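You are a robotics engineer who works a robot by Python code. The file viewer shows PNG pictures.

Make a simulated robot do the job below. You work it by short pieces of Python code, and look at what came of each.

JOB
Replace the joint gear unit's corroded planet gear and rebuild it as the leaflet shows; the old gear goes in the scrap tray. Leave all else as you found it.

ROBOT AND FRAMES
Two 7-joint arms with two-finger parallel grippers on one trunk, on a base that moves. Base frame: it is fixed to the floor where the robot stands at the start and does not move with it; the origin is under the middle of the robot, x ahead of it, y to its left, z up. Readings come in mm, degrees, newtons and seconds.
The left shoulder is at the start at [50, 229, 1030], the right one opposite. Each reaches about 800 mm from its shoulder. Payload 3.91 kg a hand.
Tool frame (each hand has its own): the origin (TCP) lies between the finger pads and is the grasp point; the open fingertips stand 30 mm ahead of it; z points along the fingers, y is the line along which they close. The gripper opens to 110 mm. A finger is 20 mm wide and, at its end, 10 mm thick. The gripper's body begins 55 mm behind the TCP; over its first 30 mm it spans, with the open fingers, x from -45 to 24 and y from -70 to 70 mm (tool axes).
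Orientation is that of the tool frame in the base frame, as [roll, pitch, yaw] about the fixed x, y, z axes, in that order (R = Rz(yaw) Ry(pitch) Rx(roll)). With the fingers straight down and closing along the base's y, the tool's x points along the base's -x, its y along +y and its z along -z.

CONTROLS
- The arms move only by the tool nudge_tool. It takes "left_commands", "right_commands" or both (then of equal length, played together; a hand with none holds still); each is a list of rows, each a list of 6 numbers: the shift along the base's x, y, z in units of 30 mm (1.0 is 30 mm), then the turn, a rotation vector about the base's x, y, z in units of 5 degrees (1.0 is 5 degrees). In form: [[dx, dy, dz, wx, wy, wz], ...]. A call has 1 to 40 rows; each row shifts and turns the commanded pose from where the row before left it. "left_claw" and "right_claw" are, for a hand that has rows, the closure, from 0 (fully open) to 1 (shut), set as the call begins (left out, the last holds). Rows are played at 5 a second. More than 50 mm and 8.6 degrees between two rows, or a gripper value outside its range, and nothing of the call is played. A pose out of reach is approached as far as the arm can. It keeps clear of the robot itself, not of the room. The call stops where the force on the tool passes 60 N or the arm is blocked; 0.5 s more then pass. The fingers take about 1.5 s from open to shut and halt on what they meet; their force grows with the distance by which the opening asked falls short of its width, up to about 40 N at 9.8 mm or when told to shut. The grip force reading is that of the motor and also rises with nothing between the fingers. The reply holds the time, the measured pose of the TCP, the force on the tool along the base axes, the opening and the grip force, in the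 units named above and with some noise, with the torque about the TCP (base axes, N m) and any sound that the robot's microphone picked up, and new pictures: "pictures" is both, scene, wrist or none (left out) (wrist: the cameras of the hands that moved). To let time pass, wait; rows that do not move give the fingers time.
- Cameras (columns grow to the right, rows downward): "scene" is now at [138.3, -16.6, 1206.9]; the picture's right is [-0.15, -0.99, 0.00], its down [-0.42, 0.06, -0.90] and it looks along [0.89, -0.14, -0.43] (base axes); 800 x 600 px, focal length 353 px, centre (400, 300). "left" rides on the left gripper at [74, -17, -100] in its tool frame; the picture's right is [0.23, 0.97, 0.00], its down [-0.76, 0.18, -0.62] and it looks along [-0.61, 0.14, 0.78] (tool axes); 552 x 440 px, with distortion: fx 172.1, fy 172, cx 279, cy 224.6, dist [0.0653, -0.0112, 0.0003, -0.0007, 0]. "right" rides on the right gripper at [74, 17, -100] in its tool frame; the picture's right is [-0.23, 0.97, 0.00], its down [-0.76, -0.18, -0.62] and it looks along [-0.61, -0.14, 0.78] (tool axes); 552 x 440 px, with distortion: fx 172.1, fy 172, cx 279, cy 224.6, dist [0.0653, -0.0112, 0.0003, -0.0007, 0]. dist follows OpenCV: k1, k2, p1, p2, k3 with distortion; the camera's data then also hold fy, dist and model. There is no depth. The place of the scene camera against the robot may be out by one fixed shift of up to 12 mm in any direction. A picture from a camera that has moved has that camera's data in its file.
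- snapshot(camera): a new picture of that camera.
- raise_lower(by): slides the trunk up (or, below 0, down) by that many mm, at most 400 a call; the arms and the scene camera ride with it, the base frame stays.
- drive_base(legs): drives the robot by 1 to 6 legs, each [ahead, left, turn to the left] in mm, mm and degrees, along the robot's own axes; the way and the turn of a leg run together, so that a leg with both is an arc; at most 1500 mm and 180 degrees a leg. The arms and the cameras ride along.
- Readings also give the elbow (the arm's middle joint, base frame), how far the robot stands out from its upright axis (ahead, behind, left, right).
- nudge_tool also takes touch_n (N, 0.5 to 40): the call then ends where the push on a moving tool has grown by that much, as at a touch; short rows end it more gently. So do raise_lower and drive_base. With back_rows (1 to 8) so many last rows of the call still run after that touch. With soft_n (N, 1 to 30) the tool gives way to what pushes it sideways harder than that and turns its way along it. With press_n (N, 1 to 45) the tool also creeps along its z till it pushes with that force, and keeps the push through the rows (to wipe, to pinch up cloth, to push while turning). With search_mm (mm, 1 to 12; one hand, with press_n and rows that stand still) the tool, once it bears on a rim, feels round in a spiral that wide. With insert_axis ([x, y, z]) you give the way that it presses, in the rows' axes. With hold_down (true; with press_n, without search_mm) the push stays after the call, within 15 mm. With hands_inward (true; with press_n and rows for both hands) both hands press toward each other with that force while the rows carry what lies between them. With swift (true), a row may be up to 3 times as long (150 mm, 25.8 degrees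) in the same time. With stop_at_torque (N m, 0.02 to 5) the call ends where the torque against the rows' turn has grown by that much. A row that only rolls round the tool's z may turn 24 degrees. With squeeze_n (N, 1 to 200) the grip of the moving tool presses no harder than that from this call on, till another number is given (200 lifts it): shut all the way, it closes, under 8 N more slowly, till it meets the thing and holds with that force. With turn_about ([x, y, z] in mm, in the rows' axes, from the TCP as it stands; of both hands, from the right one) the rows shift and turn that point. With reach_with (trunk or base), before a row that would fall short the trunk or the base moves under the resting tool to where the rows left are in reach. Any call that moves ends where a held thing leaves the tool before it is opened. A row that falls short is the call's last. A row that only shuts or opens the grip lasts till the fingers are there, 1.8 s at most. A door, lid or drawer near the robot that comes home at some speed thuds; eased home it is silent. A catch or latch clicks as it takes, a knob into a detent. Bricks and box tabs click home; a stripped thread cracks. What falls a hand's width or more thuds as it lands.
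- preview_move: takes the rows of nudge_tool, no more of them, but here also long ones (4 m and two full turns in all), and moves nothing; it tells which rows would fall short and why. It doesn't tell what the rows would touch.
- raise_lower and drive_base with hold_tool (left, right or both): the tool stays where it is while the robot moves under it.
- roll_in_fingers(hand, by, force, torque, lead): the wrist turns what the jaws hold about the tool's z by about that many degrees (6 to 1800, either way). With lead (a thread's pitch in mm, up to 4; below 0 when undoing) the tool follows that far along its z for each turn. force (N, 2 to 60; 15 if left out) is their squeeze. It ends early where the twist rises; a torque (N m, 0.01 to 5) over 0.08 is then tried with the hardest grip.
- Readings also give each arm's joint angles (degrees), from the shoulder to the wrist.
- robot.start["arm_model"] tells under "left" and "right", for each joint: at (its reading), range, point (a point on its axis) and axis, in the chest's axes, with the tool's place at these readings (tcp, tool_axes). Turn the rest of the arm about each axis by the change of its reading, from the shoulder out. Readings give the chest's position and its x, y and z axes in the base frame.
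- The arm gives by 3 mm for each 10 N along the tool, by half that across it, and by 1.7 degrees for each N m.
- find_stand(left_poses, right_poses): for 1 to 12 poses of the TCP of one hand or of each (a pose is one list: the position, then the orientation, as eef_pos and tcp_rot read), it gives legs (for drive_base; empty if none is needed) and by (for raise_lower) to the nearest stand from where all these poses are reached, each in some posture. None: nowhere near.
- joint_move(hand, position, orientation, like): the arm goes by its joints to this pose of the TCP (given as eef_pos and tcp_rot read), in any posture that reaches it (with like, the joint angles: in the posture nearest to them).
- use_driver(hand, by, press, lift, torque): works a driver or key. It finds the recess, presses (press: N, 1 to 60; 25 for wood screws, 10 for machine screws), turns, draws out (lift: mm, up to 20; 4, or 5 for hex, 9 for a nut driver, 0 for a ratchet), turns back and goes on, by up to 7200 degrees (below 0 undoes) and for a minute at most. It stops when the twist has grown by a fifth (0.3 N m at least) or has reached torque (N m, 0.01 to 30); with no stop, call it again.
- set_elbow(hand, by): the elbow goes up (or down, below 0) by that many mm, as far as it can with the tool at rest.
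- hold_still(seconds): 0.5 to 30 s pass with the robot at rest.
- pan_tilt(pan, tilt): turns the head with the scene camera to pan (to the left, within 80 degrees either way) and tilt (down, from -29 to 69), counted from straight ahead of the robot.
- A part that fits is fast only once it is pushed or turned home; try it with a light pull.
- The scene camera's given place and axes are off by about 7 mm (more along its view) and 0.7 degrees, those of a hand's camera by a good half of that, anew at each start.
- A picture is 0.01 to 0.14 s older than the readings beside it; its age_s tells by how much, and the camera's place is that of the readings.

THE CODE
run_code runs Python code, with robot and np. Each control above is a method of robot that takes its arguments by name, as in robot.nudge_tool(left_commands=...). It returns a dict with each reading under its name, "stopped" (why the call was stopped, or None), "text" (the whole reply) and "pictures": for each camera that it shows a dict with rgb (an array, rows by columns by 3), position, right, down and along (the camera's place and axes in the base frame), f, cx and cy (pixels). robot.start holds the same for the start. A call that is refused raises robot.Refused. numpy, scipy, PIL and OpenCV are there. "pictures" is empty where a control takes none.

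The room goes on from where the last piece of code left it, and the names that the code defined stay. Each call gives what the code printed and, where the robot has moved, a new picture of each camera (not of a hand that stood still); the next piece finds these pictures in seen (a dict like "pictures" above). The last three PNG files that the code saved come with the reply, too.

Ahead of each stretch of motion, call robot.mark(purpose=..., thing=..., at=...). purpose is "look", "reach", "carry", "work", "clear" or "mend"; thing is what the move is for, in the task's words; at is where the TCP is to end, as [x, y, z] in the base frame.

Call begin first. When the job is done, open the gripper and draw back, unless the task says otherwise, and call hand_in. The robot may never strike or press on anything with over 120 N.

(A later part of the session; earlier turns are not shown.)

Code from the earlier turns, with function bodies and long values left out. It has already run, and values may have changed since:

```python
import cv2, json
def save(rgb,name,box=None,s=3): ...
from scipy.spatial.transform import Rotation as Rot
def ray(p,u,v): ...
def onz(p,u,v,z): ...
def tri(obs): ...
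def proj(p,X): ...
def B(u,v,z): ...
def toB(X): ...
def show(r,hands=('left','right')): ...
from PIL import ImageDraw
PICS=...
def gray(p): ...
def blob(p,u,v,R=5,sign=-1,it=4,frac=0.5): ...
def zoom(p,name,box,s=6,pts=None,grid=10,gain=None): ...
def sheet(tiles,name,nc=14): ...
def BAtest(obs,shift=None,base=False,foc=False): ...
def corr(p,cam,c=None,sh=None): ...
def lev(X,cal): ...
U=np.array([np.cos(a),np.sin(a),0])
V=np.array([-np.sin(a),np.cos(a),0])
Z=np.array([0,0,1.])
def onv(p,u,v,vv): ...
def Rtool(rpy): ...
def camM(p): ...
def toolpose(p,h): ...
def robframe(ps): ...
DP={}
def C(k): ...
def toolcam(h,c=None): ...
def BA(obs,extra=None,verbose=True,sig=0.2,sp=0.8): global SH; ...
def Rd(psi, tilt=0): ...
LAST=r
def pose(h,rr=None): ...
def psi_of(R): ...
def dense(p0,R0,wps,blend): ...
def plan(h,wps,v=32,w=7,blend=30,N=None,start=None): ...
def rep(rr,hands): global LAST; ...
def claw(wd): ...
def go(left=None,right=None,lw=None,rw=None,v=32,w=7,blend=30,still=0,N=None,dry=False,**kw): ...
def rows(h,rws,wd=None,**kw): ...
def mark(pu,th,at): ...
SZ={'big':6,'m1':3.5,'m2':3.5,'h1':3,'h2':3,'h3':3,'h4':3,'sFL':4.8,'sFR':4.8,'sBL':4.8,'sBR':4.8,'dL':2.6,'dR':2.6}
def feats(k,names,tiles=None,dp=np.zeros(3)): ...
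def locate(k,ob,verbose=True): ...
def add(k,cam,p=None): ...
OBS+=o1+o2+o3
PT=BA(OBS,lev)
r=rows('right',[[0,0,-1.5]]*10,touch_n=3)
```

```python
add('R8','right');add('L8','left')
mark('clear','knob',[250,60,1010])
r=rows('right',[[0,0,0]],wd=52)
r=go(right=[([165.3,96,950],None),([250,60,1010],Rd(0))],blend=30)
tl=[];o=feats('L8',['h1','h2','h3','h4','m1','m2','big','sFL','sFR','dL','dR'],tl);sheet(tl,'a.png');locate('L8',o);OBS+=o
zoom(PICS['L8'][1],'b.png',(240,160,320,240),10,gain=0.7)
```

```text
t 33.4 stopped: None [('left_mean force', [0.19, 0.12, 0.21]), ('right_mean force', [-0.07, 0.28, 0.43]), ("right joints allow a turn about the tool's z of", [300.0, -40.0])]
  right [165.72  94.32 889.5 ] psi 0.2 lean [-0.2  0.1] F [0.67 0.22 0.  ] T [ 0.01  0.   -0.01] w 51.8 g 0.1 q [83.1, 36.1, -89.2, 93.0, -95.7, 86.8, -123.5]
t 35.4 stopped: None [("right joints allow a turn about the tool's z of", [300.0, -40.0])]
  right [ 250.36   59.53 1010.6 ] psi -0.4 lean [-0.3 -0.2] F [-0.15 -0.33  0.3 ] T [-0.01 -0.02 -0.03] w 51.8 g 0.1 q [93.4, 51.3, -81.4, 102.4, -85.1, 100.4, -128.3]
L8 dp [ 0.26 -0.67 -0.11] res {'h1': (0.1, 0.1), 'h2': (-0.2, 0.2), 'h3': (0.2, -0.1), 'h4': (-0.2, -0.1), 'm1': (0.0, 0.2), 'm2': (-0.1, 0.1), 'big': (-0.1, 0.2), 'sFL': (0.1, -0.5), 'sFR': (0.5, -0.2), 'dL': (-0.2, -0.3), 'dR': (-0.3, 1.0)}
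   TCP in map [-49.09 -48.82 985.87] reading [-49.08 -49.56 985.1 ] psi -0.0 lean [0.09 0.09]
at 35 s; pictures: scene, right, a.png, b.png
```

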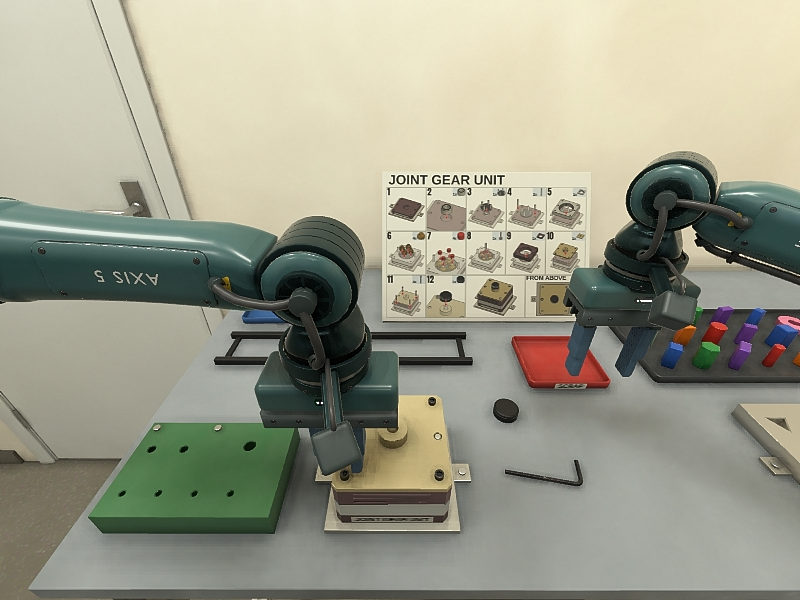

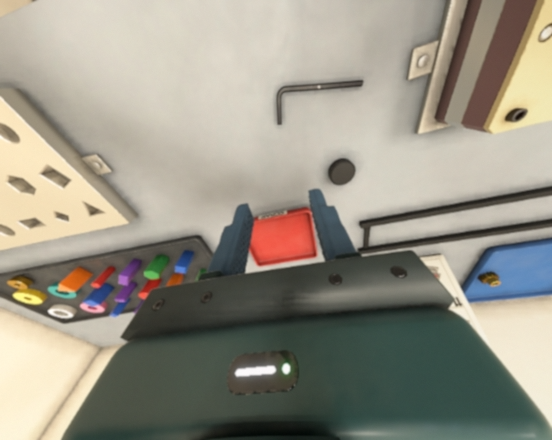

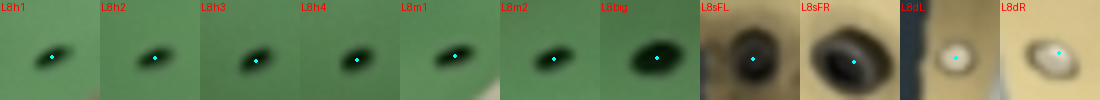

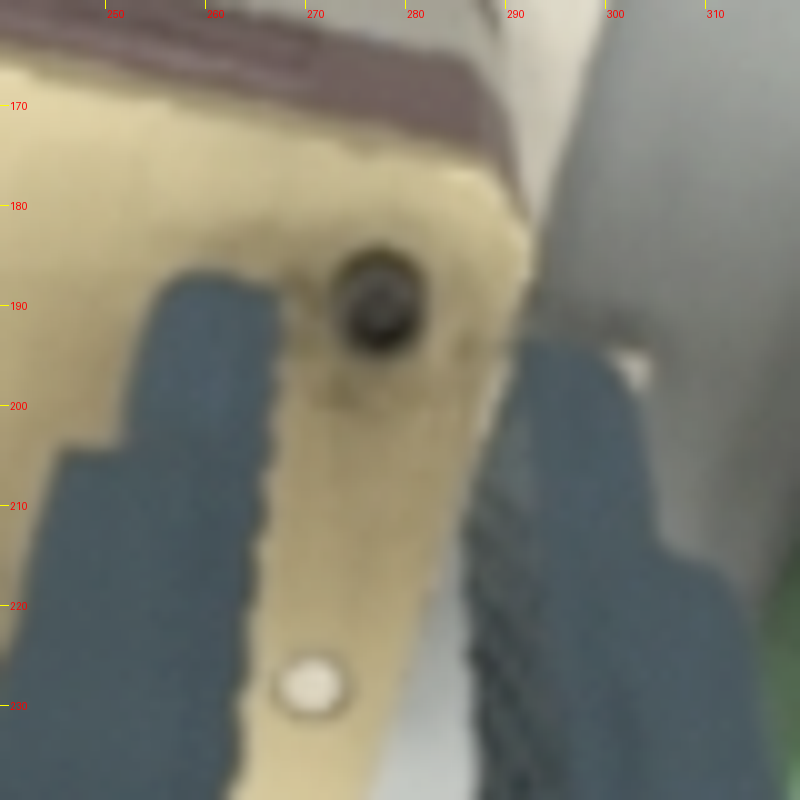

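```python
add('R9','right')
mark('reach','front left cover screw',[-49.2,-49.5,963])
r=go(left=[([-49.2,-49.7,965.5],Rd(0))],v=12)
r=rows('left',[[0,0,-0.7]]*8,touch_n=2.5)
ztouch=pose('left')[0][2]
```

```text
t 36.5 stopped: None [("left joints allow a turn about the tool's z of", [80.0, -300.0])]
  left [-49.3  -48.89 965.9 ] psi 0.1 lean [-0.   0.2] F [-0.1  -0.02  1.6 ] T [0.   0.   0.02] w 17.9 g 0.3 q [101.5, 28.5, -96.4, 119.7, -81.7, 84.4, -89.3]
t 37.5 stopped: stopped in row 3 (left hand): the force on the tool changed by as much as was asked; the commanded pose now lies on the row's line, as far along as the tool got [("left joints allow a turn about the tool's z of", [80.0, -300.0]), ('stopped in row 3 (left hand)', "the force on the tool changed by as much as was asked; the commanded pose now lies on the row's line, as far along as the tool got")]
  left [-49.28 -48.99 965.9 ] psi 0.1 lean [-0.   0.2] F [-0.25 -0.35  0.7 ] T [-0.02 -0.02  0.01] w 17.9 g 0.0 q [101.5, 28.5, -96.3, 119.7, -81.7, 84.4, -89.3]
at 37 s; pictures: scene, left
```

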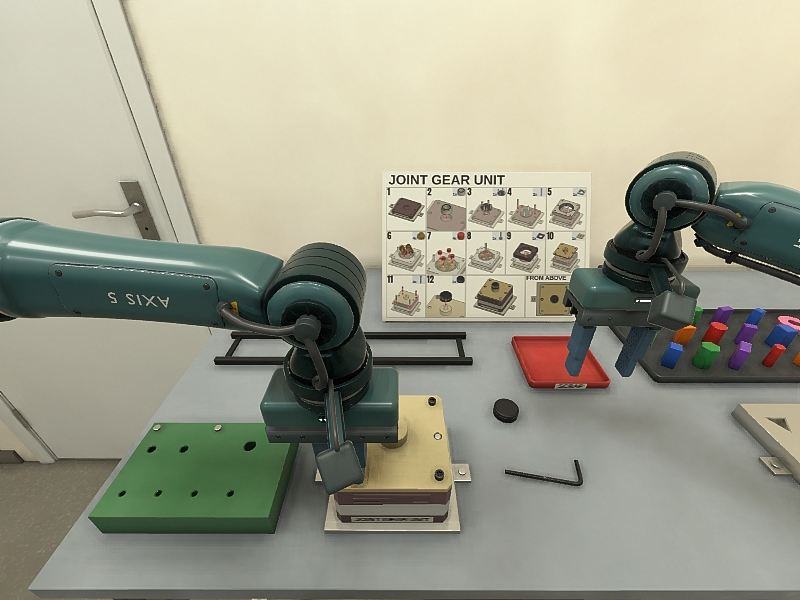

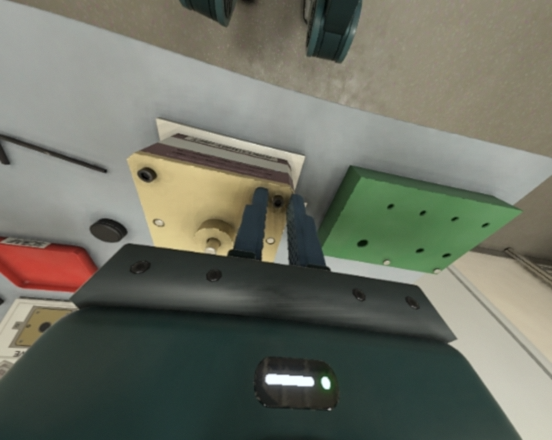

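```python
add('L10','left');add('S10','scene')
tl=[];o=feats('L10',['h1','h2','h3','h4','m1','m2','big','sFL','sFR','dL','dR'],tl);sheet(tl,'a.png');locate('L10',o)
c=C('L10');t,Rt=toolpose(PICS['L10'][1],'left');t=t+DP['L10']
F=np.array([[x,y,30.] for x in(10,-10) for y in(-9,9,-19,19)])
circ=lambda X,r_,n=16:np.array([X+r_*np.array([np.cos(a_),np.sin(a_),0]) for a_ in np.arange(n)*2*np.pi/n])
zoom(PICS['L10'][1],'b.png',(245,175,315,235),14,gain=0.6,pts=np.r_[proj(c,F@Rt.T+t),proj(c,circ(PT['sFL']+2.7*Z,4.5)),proj(c,circ(PT['sFL']-2.7*Z,4.5))])
zoom(PICS['S10'][1],'c.png',(310,430,400,510),10,gain=0.6)
```

```text
L10 dp [-0.07  0.73  1.89] res {'h1': (0.1, -0.0), 'h2': (0.0, 0.1), 'h3': (0.3, -0.2), 'h4': (-0.0, 0.0), 'm1': (0.0, 0.1), 'm2': (-0.2, 0.2), 'big': (0.0, 0.1), 'sFL': (-0.7, -0.9), 'sFR': (0.3, 0.1), 'dL': (-0.0, -0.2), 'dR': (-0.1, 0.5)}
   TCP in map [-48.87 -48.69 965.84] reading [-49.28 -48.99 965.9 ] psi -0.0 lean [-0.02  0.1 ]
at 37 s; pictures: a.png, b.png, c.png
```

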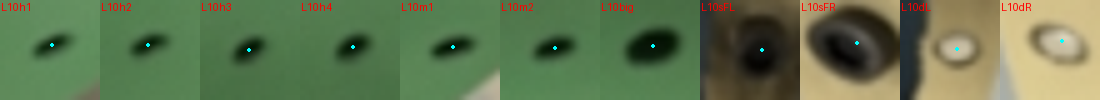

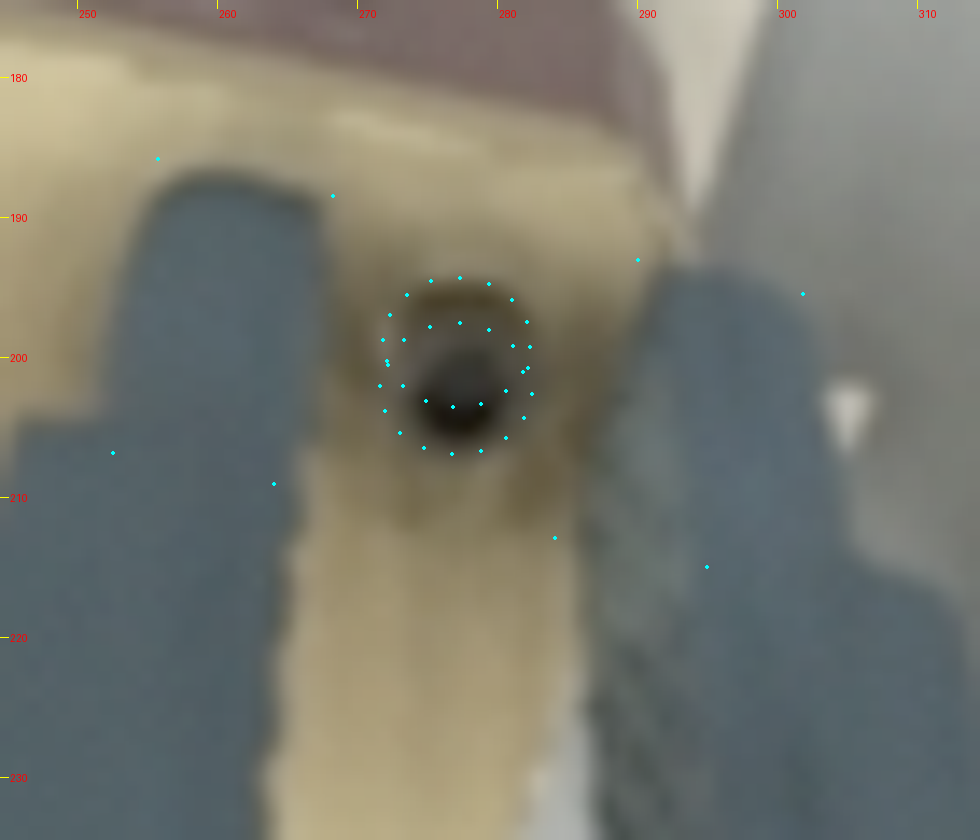

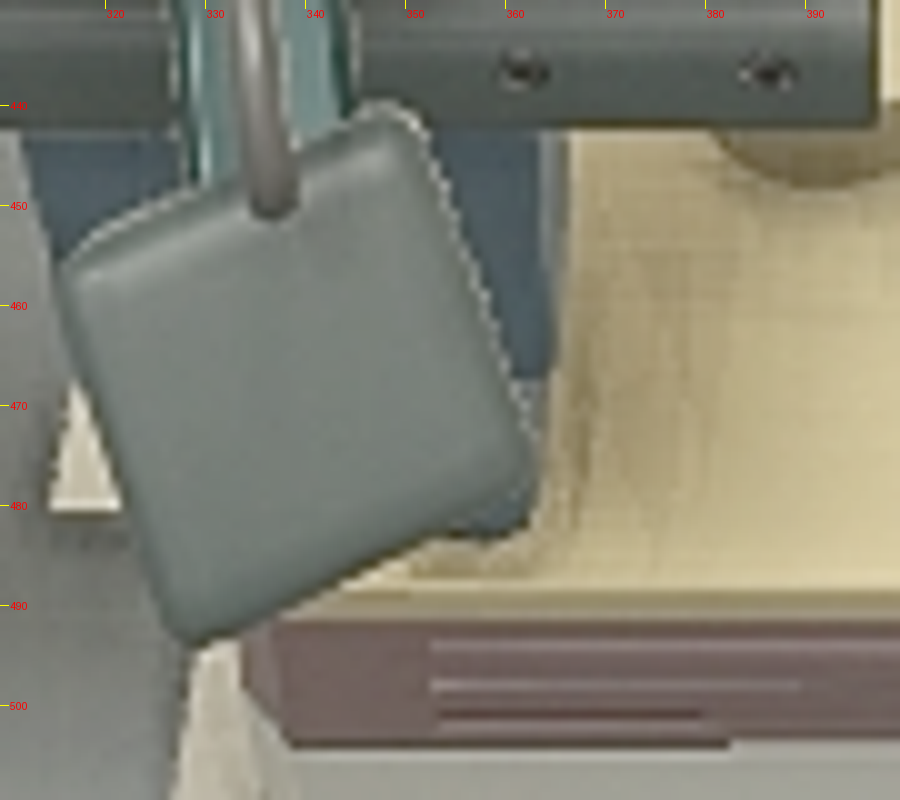

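```python
print(toB(onv(C('S10'),357,483.7,-59)))
mark('work','front left cover screw',[-49.2,-49.3,966.5])
r=rows('left',[[0,-0.2,0.6],[0,0,0]],wd=0)
r=rows('left',[[0,0,0,0,0,5]]*6+[[0,0,0]]*2,pictures='wrist')
add('L11','left',r['pictures']['left'])
zoom(PICS['L11'][1],'b.png',(245,175,315,235),14,gain=0.6)
```

```text
[-34.83 -59.   935.76]
t 38.2 stopped: None [("left joints allow a turn about the tool's z of", [80.0, -300.0])]
  left [-49.38 -49.   966.  ] psi 0.1 lean [-0.   0.2] F [-0.73  0.69 -0.4 ] T [-0.01  0.06 -0.05] w 8.3 g 39.3 q [101.5, 28.5, -96.3, 119.7, -81.7, 84.4, -89.3]
t 40.3 stopped: None [('left_mean force', [-0.24, -0.38, -0.08]), ('right_mean force', [-0.02, 0.04, -0.05]), ("left joints allow a turn about the tool's z of", [110.0, -270.0])]
  left [-49.25 -49.18 965.6 ] psi 29.9 lean [ 0.05 -0.09] F [ 0.51 -0.62  0.2 ] T [ 0.01 -0.01  0.02] w 8.3 g 39.8 q [102.2, 28.5, -97.0, 119.7, -81.3, 83.8, -59.6]
at 40 s; pictures: scene, left, b.png
```

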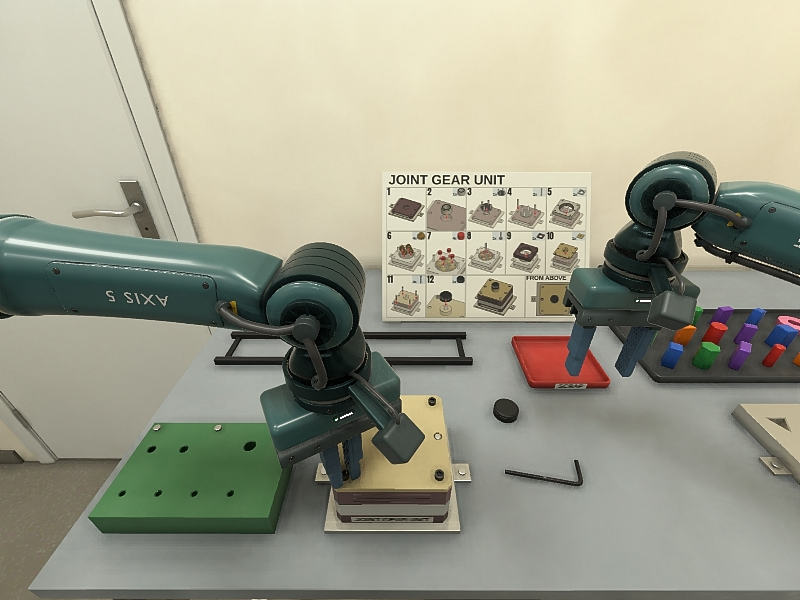

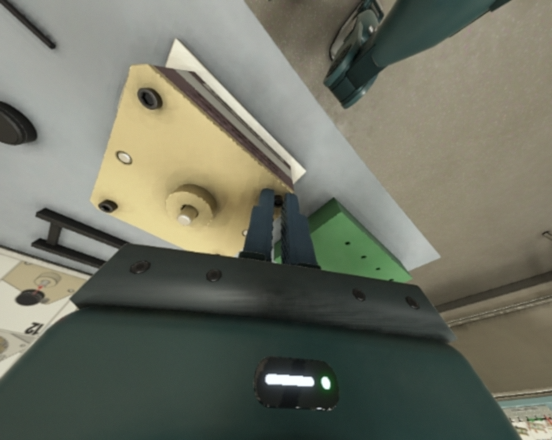

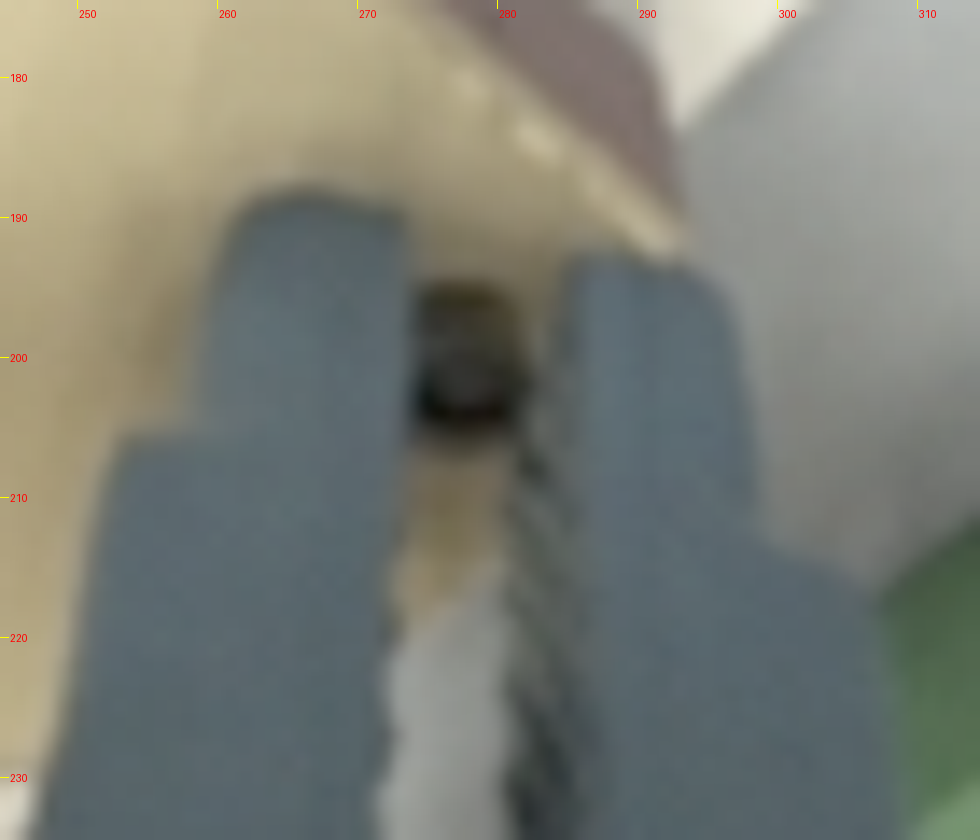

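```python
mark('work','front left cover screw',[-49.2,-49.3,970])
r=robot.roll_in_fingers(hand='left',by=-1080,force=25,lead=-0.8)
rep(r,['left']);print(r['text'])
p=robot.snapshot(camera='left')['pictures']['left'];add('L12','left',p)
p=robot.snapshot(camera='scene')['pictures']['scene'];add('S12','scene',p)
zoom(PICS['L12'][1],'a.png',(245,175,315,235),12,gain=0.6)
zoom(PICS['S12'][1],'b.png',(310,440,390,510),10,gain=0.6)
```

```text
t 110.8 stopped: None [('left_mean force', [-0.1, -0.05, -0.23]), ('right_mean force', [0.0, 0.1, 0.15]), ('fingers rolled', -1080.0), ('strokes', 7)]
  left [-49.65 -50.98 969.9 ] psi -149.2 lean [ 0.07 -0.31] F [ 0.46  1.5  -0.1 ] T [-0.02  0.01  0.  ] w 15.6 g 0.0 q [123.5, 22.4, -118.2, 119.7, -67.5, 64.2, 115.4]
time: 110.8
left_eef_pos: [739.6, -145.1, 969.9]
left_tcp_rot: [-179.9, 0.3, 111.1]
left_wrist_force: [0.7, 1.4, -0.1]
left_mean force: [-0.1, -0.05, -0.23]
left_wrist_torque: [-0.02, 0.01, 0.0]
left_width: 15.6
left_finger_force: 0.0
left_joint angles: [123.5, 22.4, -118.2, 119.7, -67.5, 64.2, 115.4]
left_elbow: [467.3, -142.9, 1283.2]
right_eef_pos: [1053.8, -86.4, 1010.2]
right_tcp_rot: [179.7, -0.3, -100.1]
right_wrist_force: [-0.3, 0.1, -0.2]
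right_mean force: [0.0, 0.1, 0.15]
right_wrist_torque: [0.02, -0.01, 0.0]
right_width: 51.8
right_finger_force: 0.1
right_joint angles: [93.4, 51.3, -81.5, 102.4, -85.1, 100.4, -128.2]
right_elbow: [1237.7, -320.6, 1141.6]
trunk travel left (down, up): [-349.0, 154.0]
robot x, y, heading: [740.0, -495.9, 80.2]
stands out: [505.0, 295.0, 397.0, 524.0]
chest position: [739.1, -494.2, 1129.3]
chest axes: [[0.1753, 0.9845, 0.0], [-0.9845, 0.1753, 0.0], [0.0, 0.0, 1.0]]
head pan, tilt: [0.0, 33.0]
fingers rolled: -1080.0
strokes: 7
at 111 s; pictures: scene, left, a.png, b.png
```

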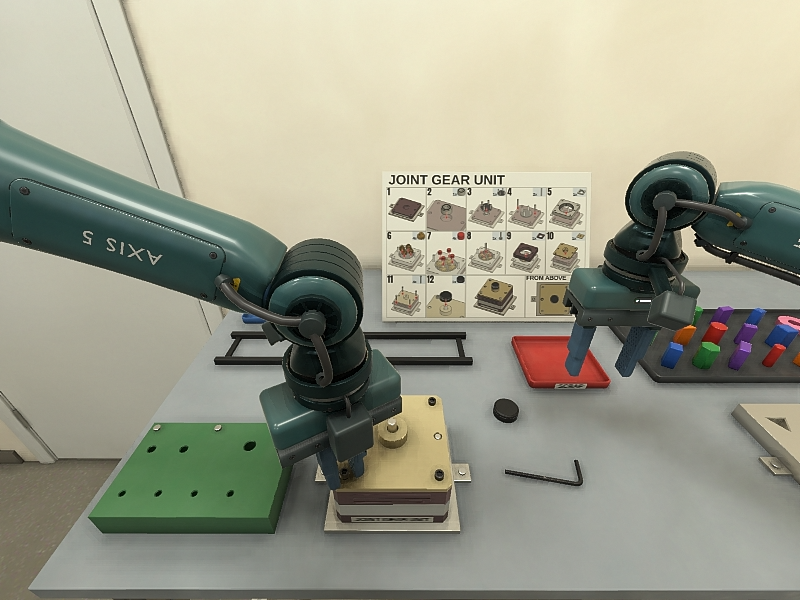

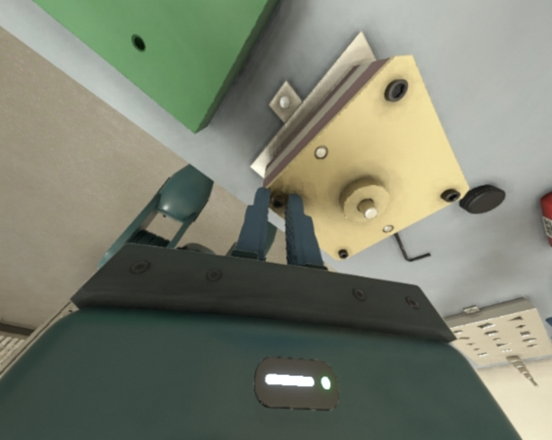

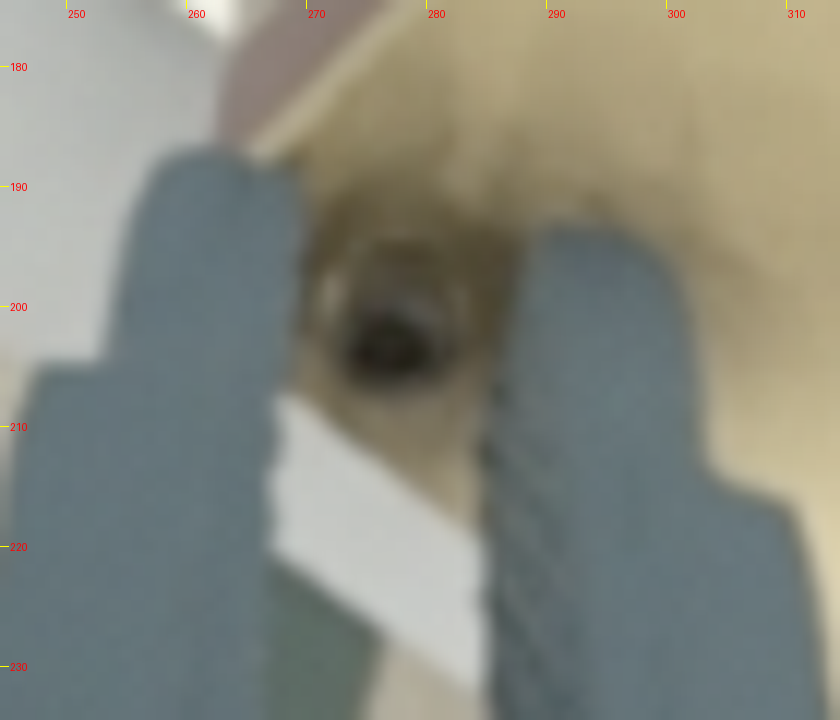

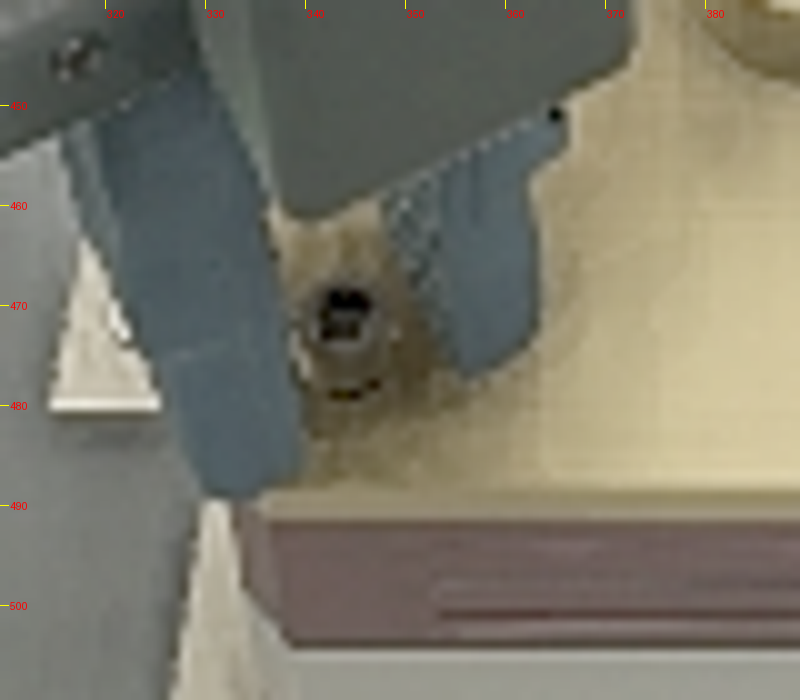

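```python
tl=[];o11=feats('L11',['h4','h3','sFR','sBR','dR'],tl);o12=feats('L12',['big','sBL','sBR','sFR','dL','dR'],tl);sheet(tl,'a.png')
locate('L11',o11);locate('L12',o12)
t=[zoom(PICS[k][1],None,(332,460,358,486),20,gain=0.55,grid=5,pts=proj(C(k),np.r_[circ(PT['sFL']+(2.7+dz)*Z,4.4)])) for k,dz in(('S6',0),('S12',0),('S12',3))]
sheet(t,'b.png')
```

```text
L11 dp [1.23 0.1  0.61] res {'h4': (0.0, -0.1), 'h3': (0.3, -0.2), 'sFR': (-0.2, 0.0), 'sBR': (0.4, -0.2), 'dR': (-0.3, 0.4)}
   TCP in map [-49.35 -48.47 965.95] reading [-49.65 -50.98 969.9 ] psi 29.8 lean [-0.12  0.03]
L12 dp [0.89 2.66 0.24] res {'sBL': (0.0, -0.1), 'sBR': (0.0, 0.1), 'sFR': (0.4, 0.3), 'dL': (0.1, 0.1), 'dR': (-7.9, -0.4)}
   TCP in map [-49.59 -49.59 968.29] reading [-49.65 -50.98 969.9 ] psi -149.2 lean [ 0.08 -0.29]
at 111 s; pictures: a.png, b.png
```

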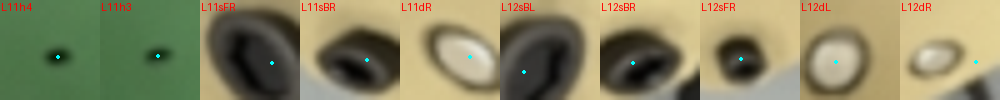

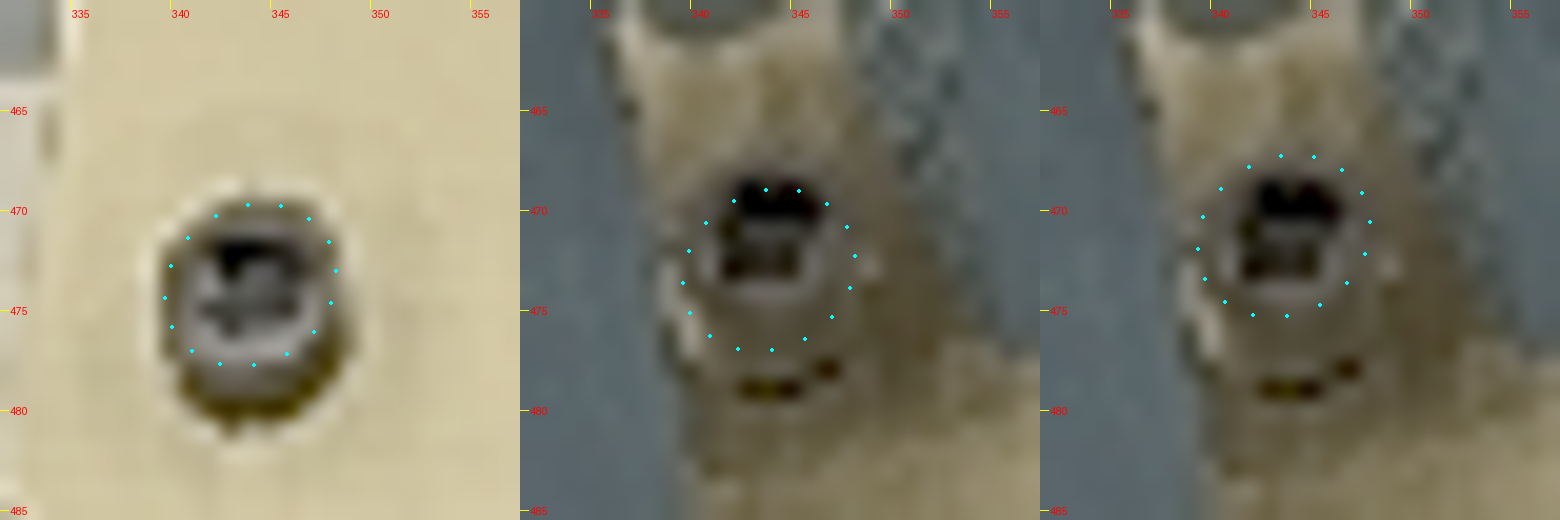

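```python
import time
t0=time.time()
mark('work','front left cover screw',[-49.2,-49.5,975])
r=robot.roll_in_fingers(hand='left',by=-1800,force=25,lead=-1.0)
rep(r,['left']);print(r['text'].split('head pan')[1]);print(time.time()-t0)
p=robot.snapshot(camera='left')['pictures']['left'];add('L13','left',p)
p=robot.snapshot(camera='scene')['pictures']['scene'];add('S13','scene',p)
zoom(PICS['L13'][1],'a.png',(245,175,315,235),12,gain=0.6)
zoom(PICS['S13'][1],'b.png',(310,440,390,510),10,gain=0.6)
```

```text
t 139.1 stopped: it has come off its thread and is still held [('fingers rolled', -430.0), ('strokes', 3)]
  left [-49.9  -50.11 976.9 ] psi -79.2 lean [-0.   -0.51] F [ 0.91 -0.56 -0.4 ] T [ 0.03 -0.02  0.03] w 8.2 g 28.6 q [140.0, 11.3, -134.4, 119.2, -48.5, 48.4, 172.1]
, tilt: [0.0, 33.0]
fingers rolled: -430.0
strokes: 3
stopped: it has come off its thread and is still held
27.94106698036194
at 139 s; pictures: scene, left, a.png, b.png
```

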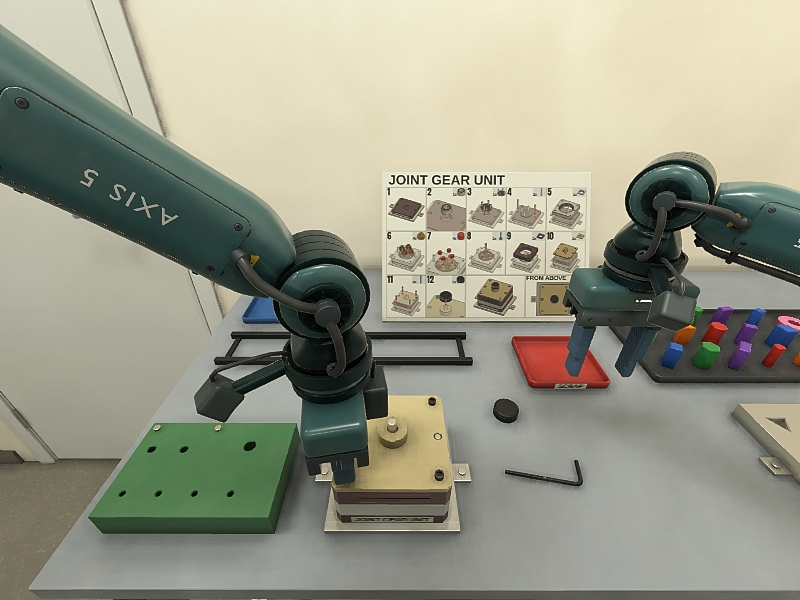

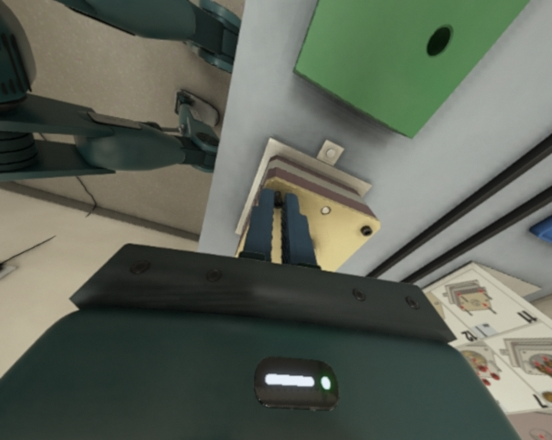

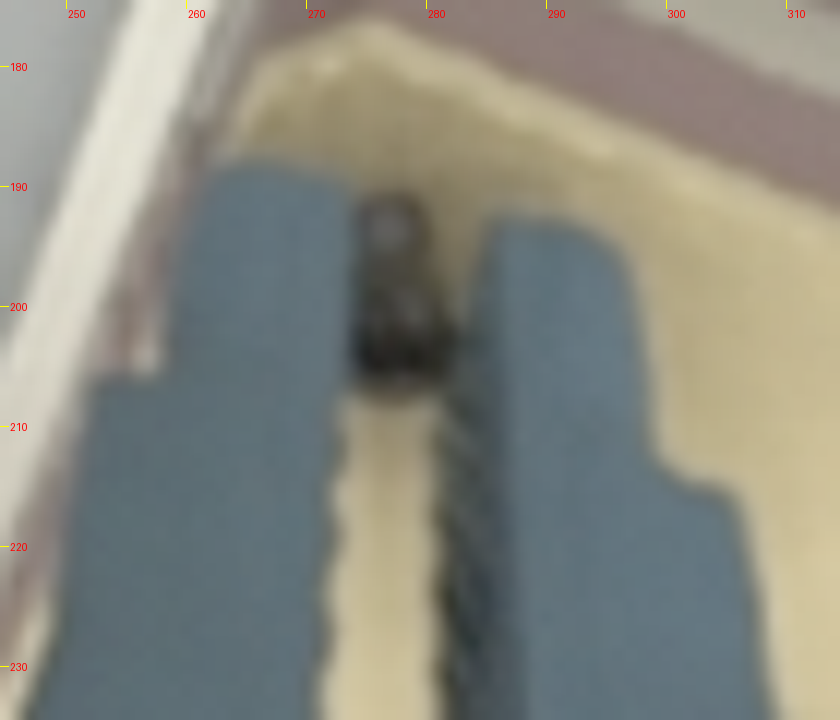

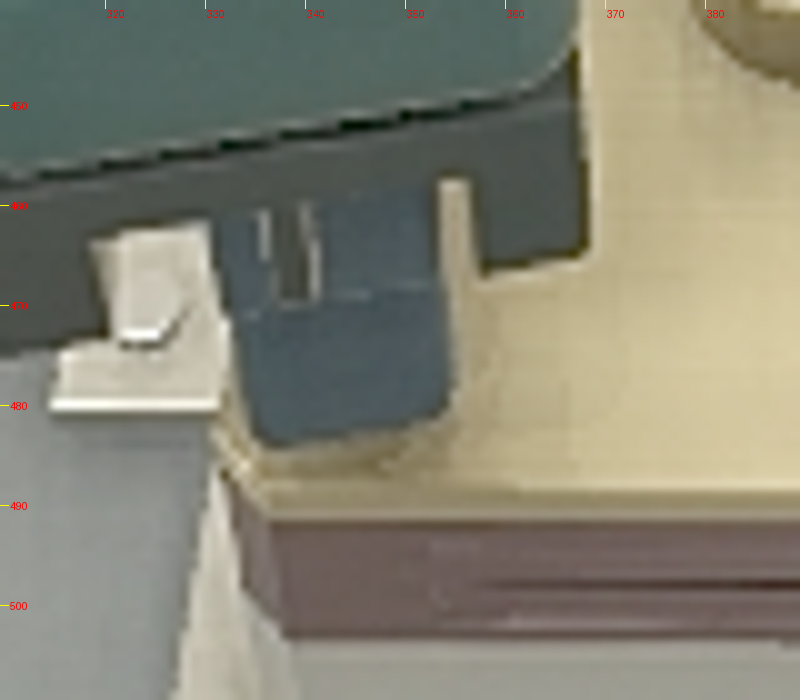

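```python
def mask_blob(p,u,v,R,sign=-1):
    # centroid of the whole dark (or bright) patch, thresholded half way to its surroundings
    from scipy import ndimage as ni
    g=gray(p)*sign;r0=int(R+4);u0,v0=int(round(u)),int(round(v))
    if u0-r0<0 or v0-r0<0 or u0+r0>=g.shape[1] or v0+r0>=g.shape[0]: return None
    w=g[v0-r0:v0+r0+1,u0-r0:u0+r0+1];S=4
    w=cv2.resize(w,None,fx=S,fy=S,interpolation=cv2.INTER_CUBIC)
    yy,xx=np.mgrid[0:w.shape[0],0:w.shape[1]];xx=(xx+.5)/S-.5+u0-r0;yy=(yy+.5)/S-.5+v0-r0
    d=np.hypot(xx-u,yy-v);bg=np.median(w[(d>R+1)&(d<R+3)]);fg=np.percentile(w[d<R*.6],60)
    m=ni.binary_fill_holes((w>(bg+fg)/2)&(d<R+3));lab,n=ni.label(m)
    if n==0: return None
    i=np.argmax([(lab[d<R*.7]==j+1).sum() for j in range(n)])+1;m=lab==i
    return xx[m].mean(),yy[m].mean()
def feats(k,names,tiles=None,dp=np.zeros(3)):
    c=C(k);p=PICS[k][1];out=[]
    for n in names:
        X=PT[n]-dp;u,v=proj(c,X)[0]
        if (X-c['position'])@c['along']<10 or not(8<u<p['rgb'].shape[1]-8 and 8<v<p['rgb'].shape[0]-8): continue
        rr=np.linalg.norm(proj(c,circ(X,SZ[n]))-[u,v],axis=1).max()
        q=mask_blob(p,u,v,max(rr+(0 if n[0]=='d' else 1.5),2.5),1 if n[0]=='d' else -1)
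        if q is None: continue
        out.append((k,n,*q))
        if tiles is not None:
            t=zoom(p,None,(int(u)-12,int(v)-12,int(u)+13,int(v)+13),4,[q],grid=0);ImageDraw.Draw(t).text((1,1),k+n,fill=(255,0,0));tiles.append(t)
    return out
tl=[];o13=feats('L13',['big','sBL','dL'],tl);o12=feats('L12',['big','sBL','sBR','sFR','dL','dR'],tl);o11=feats('L11',['h4','h3','sFR','sBR','dR'],tl);o10=feats('L10',['h1','h2','h3','h4','m1','m2','big','sFR','dL','dR'],tl)
sheet(tl,'a.png')
for k,o in(('L10',o10),('L11',o11),('L12',o12),('L13',o13)): locate(k,o)
mark('carry','front left cover screw',[-49.5,-49.5,1040])
r=rows('left',[[0,0,2],[0,0,4]]+[[0,0,5,0,0,-2]]*12,touch_n=8,pictures='both')
```

```text
L10 dp [-0.14  0.79  1.84] res {'h1': (0.0, -0.1), 'h2': (-0.0, 0.0), 'h3': (0.3, -0.3), 'h4': (-0.0, -0.0), 'm1': (-0.0, 0.1), 'm2': (-0.2, 0.1), 'big': (-0.0, 0.1), 'sFR': (0.2, -0.0), 'dL': (-0.2, -0.2), 'dR': (-0.1, 0.3)}
   TCP in map [-48.94 -48.63 965.78] reading [-49.9  -50.11 976.9 ] psi -0.0 lean [-0.02  0.1 ]
L11 dp [1.2  0.11 0.42] res {'h4': (0.0, -0.0), 'h3': (0.3, -0.1), 'sFR': (-0.3, 0.0), 'sBR': (0.3, -0.2), 'dR': (-0.0, 0.2)}
   TCP in map [-49.38 -48.45 965.76] reading [-49.9  -50.11 976.9 ] psi 29.8 lean [-0.12  0.03]
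L12 dp [0.83 2.65 0.77] res {'sBL': (-0.4, -0.1), 'sBR': (-0.1, -0.0), 'sFR': (0.3, -0.1), 'dL': (0.0, -0.1), 'dR': (1.1, 0.4)}
   TCP in map [-49.65 -49.59 968.82] reading [-49.9  -50.11 976.9 ] psi -149.2 lean [ 0.08 -0.29]
L13 dp [0.17 1.21 0.08] res {'big': (-0.1, -0.0), 'sBL': (0.1, -0.0), 'dL': (0.0, 0.1)}
   TCP in map [-49.02 -48.61 975.2 ] reading [-49.9  -50.11 976.9 ] psi -79.2 lean [ 0.09 -0.54]
t 142.3 stopped: None [("left joints allow a turn about the tool's z of", [340.0, -50.0])]
  left [ -49.57  -50.25 1041.  ] psi -102.9 lean [ 0.05 -0.22] F [-0.41  0.64  0.1 ] T [0.01 0.01 0.01] w 8.2 g 28.7 q [142.2, 18.9, -124.9, 116.5, -46.7, 62.7, 148.2]
at 142 s; pictures: scene, left, a.png
```

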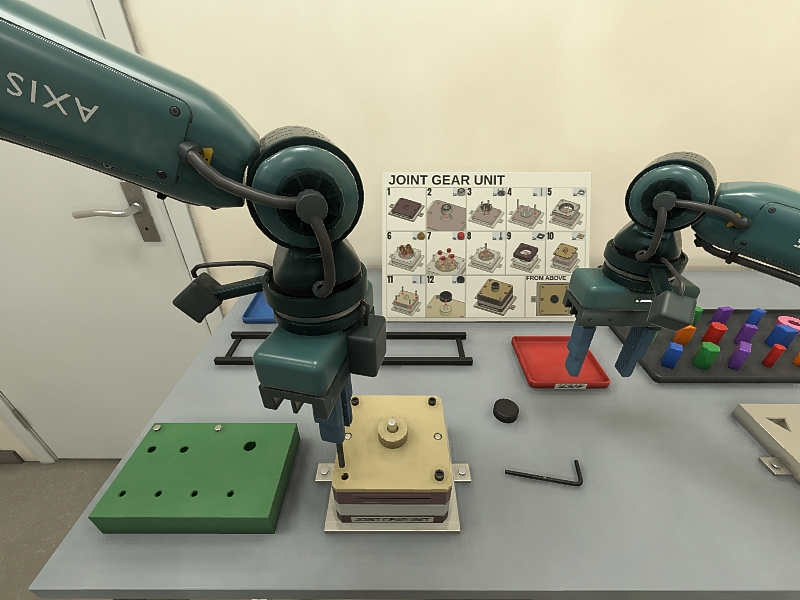

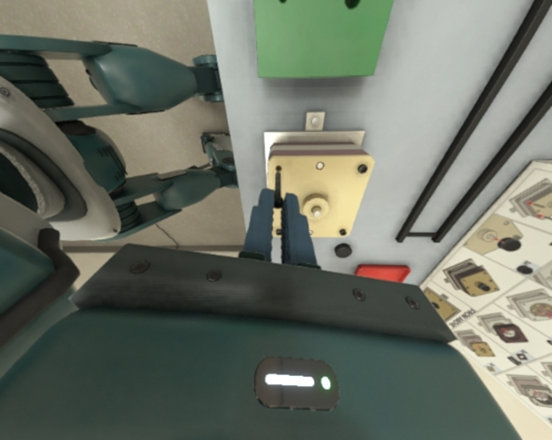

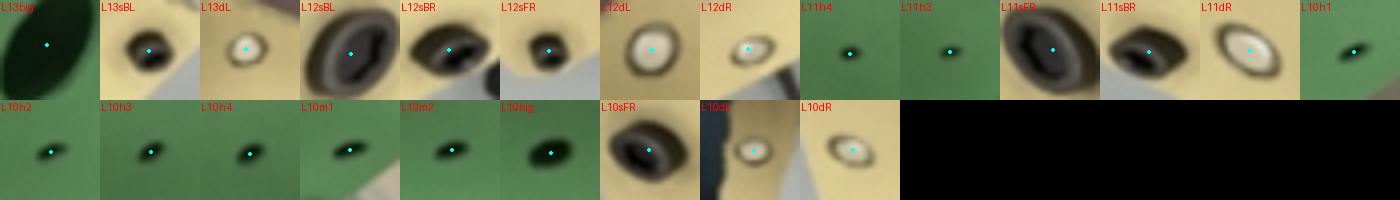

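```python
add('L14','left');add('S14','scene')
tl=[];o=feats('L14',['big','sBL','sBR','dL'],tl);locate('L14',o)
os_=feats('S14',['h1','h2','h3','h4','m1','m2','big','sFR','sBR'],tl);locate('S14',os_)
t,Rt=toolpose(PICS['L14'][1],'left');t=t+DP['L14']
ax=np.array([t+Rt@[0,0,z] for z in(30,40,50,60,70,80,90)])
a1=zoom(PICS['L14'][1],None,(255,150,305,215),14,gain=0.7,grid=5,pts=proj(C('L14'),ax))
a2=zoom(PICS['S14'][1],None,(315,425,365,490),14,gain=0.7,grid=5,pts=proj(C('S14'),ax))
sheet([a1,a2],'a.png')
```

```text
L14 dp [0.26 1.03 1.58] res {'sBL': (-0.0, -0.1), 'sBR': (0.2, 0.1), 'dL': (-0.1, 0.1)}
   TCP in map [ -49.99  -49.35 1042.1 ] reading [ -49.57  -50.25 1041.  ] psi -103.0 lean [-0.07 -0.4 ]
S14 dp [-0.13 -0.07 -0.07] res {'h1': (-0.1, 0.2), 'h2': (0.0, 0.0), 'h3': (-0.0, 0.2), 'h4': (-0.0, -0.0), 'm1': (0.0, 0.1), 'm2': (0.1, -0.1), 'big': (0.0, -0.0), 'sFR': (-0.0, -0.2), 'sBR': (-0.1, -0.1)}
at 142 s; pictures: a.png
```

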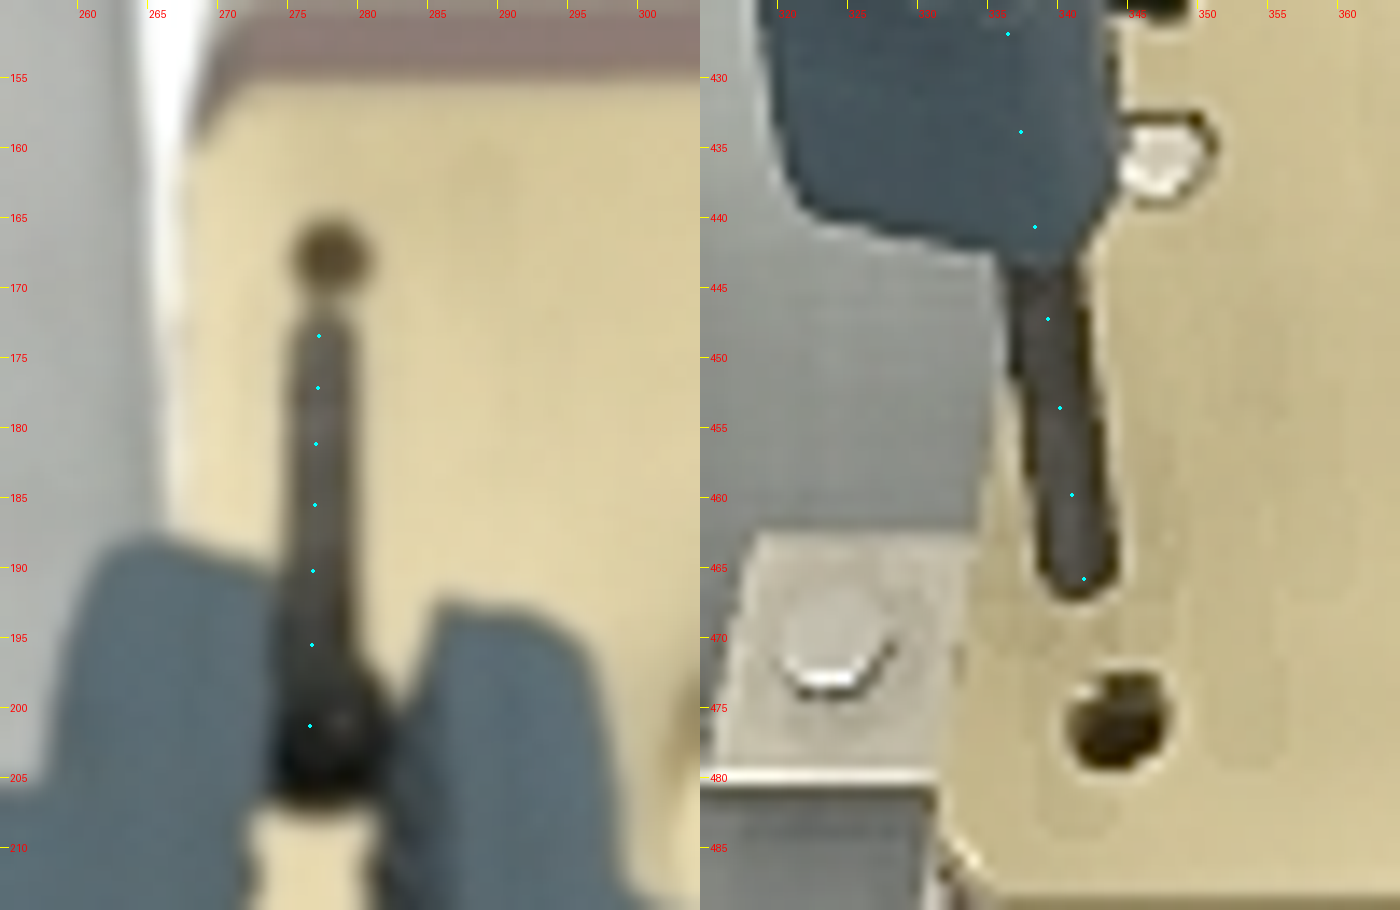

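```python
EST={}
def pose_read(h,rr=None):
    rr=rr or LAST;return toB(rr[h+'_eef_pos']),Rtool(rr[h+'_tcp_rot'])
for h in('left','right'): EST[h]=list(pose_read(h))
MB=np.array([U,V,Z])
def pose(h,rr=None): return pose_read(h,rr) if rr is not None else (EST[h][0].copy(),EST[h][1].copy())
def advance(h,rws,rr,special=False):
    p,R=EST[h];rws=np.array(rws,float)
    d=MB@(rws[:,:3].sum(0)*30);R2=R
    for x in rws: R2=Rot.from_rotvec(np.radians(x[3:]*5)).as_matrix()@R2
    pr,Rr=pose_read(h,rr)
    if rr['stopped'] or special or np.linalg.norm(p+d-pr)>3.5:
        if np.linalg.norm(d[:2])<0.5 and not special and np.linalg.norm((p-pr)[:2])<3: EST[h]=[np.array([p[0],p[1],pr[2]]),Rr]
        else: EST[h]=[pr,Rr]
    else:
        EST[h]=[0.8*(p+d)+0.2*pr,Rot.from_matrix([R2,Rr]).mean([.5,.5]).as_matrix()]
def extra_text(rr):
    return [(k,rr[k]) for k in rr if k not in robot.start and k!='text' and 'joints allow' not in k and not k.startswith('stopped in') and 'mean force' not in k]
def rep(rr,hands):
    global LAST
    LAST=rr
    print('t',rr['time'],'stopped:',(rr['stopped'] or '')[:110],extra_text(rr))
    for h in hands:
        p,R=pose_read(h,rr);mf=rr.get(h+'_mean force')
        print(' ',h,'read',p,'est',EST[h][0],'psi %.1f'%psi_of(R),'lean',np.degrees(MB@R[:,2])[:2],'Fm' if mf else 'F',MB@np.array(mf or rr[h+'_wrist_force']),'T',MB@np.array(rr[h+'_wrist_torque']),'w',rr[h+'_width'],'g',rr[h+'_finger_force'],'q',np.round(rr[h+'_joint angles']).astype(int).tolist())
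NP=[20]
def keep(rr):
    NP[0]+=1
    for cam,p in rr['pictures'].items(): add(cam[0].upper()+str(NP[0]),cam,p)
    if rr['pictures']: print('  pics',NP[0],list(rr['pictures']))
def snap(*cams):
    NP[0]+=1
    for cam in cams: add(cam[0].upper()+str(NP[0]),cam,robot.snapshot(camera=cam)['pictures'][cam])
    return [cam[0].upper()+str(NP[0]) for cam in cams]
def play(args,hs,kw):
    rr=robot.nudge_tool(**args,**kw)
    for h in hs: advance(h,args[h+'_commands'],rr,special=any(k in kw for k in('press_n','soft_n')))
    rep(rr,hs);keep(rr);return rr
def go(left=None,right=None,lw=None,rw=None,v=32,w=8,blend=30,still=0,N=None,dry=False,**kw):
    hs={h:x for h,x in(('left',left),('right',right)) if x is not None}
    n=max([len(plan(h,x,v,w,blend)) for h,x in hs.items()]+[N or 0])
    args={h+'_commands':plan(h,x,v,w,blend,n)+[[0]*6]*still for h,x in hs.items()}
    if dry: print(n,'rows',robot.preview_move(**args)['text']);return
    if lw is not None: args['left_claw']=claw(lw)
    if rw is not None: args['right_claw']=claw(rw)
    return play(args,list(hs),kw)
def rows(h,rws,wd=None,**kw):
    rw_=[list(np.array(x[:3],float)@MB/30)+list(np.array(x[3:6] if len(x)>3 else [0,0,0],float)@MB/5) for x in rws]
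    args={h+'_commands':[[float(a_) for a_ in x] for x in rw_]}
    if wd is not None: args[h+'_claw']=claw(wd)
    return play(args,[h],kw)
def loc(k,names,update=True,tiles=None):
    o=feats(k,names,tiles);cam=PICS[k][0];d=locate(k,o,False)
    e=proj(C(k),[PT[x[1]] for x in o])-np.array([x[2:] for x in o])
    good=[x for x,ee in zip(o,e) if np.linalg.norm(ee)<1.0]
    if len(good)>=2 and len(good)<len(o): d=locate(k,good,False)
    msg=f'{k} used {len(good)}/{len(names)} res '+' '.join(f'{x[1]}:{np.linalg.norm(ee):.1f}' for x,ee in zip(o,e))
    if cam!='scene':
        t,Rt=toolpose(PICS[k][1],cam);t=toB(t+d);print(msg,'TCP map',t,'est was',EST[cam][0],'lean',np.degrees(MB@Rt[:,2])[:2])
        if update and len(good)>=2: EST[cam][0]=t
        return t,Rt
    print(msg,MB@d)
EST['left'][0]=np.array([-49.9,-49.3,1041.8])
H={n:toB(PT[n]) for n in PT}
mark('carry','front left cover screw',[H['h1'][0],H['h1'][1],955])
r=go(left=[([-150,-48,1041],Rd(205)),([H['h1'][0],H['h1'][1],1025],Rd(135)),([H['h1'][0],H['h1'][1],988],Rd(120))],pictures='both')
k='L%d'%NP[0];ks='S%d'%NP[0]
t,Rt=loc(k,['h2','h3','h4','m1','m2','big'])
def tipview(k,ks,X,name='a.png',zs=(70,80,88.5),half=22,s=14):
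    h=PICS[k][0];t,Rt=toolpose(PICS[k][1],h);t=t+DP.get(k,0)
    ax=np.array([t+Rt@[0,0,z] for z in zs]+[X]);tl=[]
    for kk in(k,ks):
        u,v=proj(C(kk),X)[0].round().astype(int)
        tl.append(zoom(PICS[kk][1],None,(u-half,v-half,u+half,v+half),s,gain=0.7,grid=5,pts=proj(C(kk),ax)))
    sheet(tl,name)
loc(ks,['h3','h4','m2','big','sFR','sBR'])
tipview(k,ks,PT['h1'])
```

```text
t 146.7 stopped:  []
  left read [-299.05  -45.85  986.9 ] est [-300.    -45.72  987.78] psi 119.8 lean [0.04 0.14] F [0.46 0.28 0.2 ] T [0.   0.   0.01] w 8.2 g 28.3 q [128, 75, -122, 126, -80, 88, -11]
  pics 21 ['scene', 'left']
L21 used 5/6 res h2:0.1 h3:0.1 h4:0.3 m1:0.2 m2:0.2 TCP map [-299.38  -44.57  986.23] est was [-300.    -45.72  987.78] lean [0.02 0.1 ]
S21 used 6/6 res h3:0.0 h4:0.1 m2:0.1 big:0.1 sFR:0.2 sBR:0.0 [-0.15 -0.15  0.07]
at 147 s; pictures: scene, left, a.png
```

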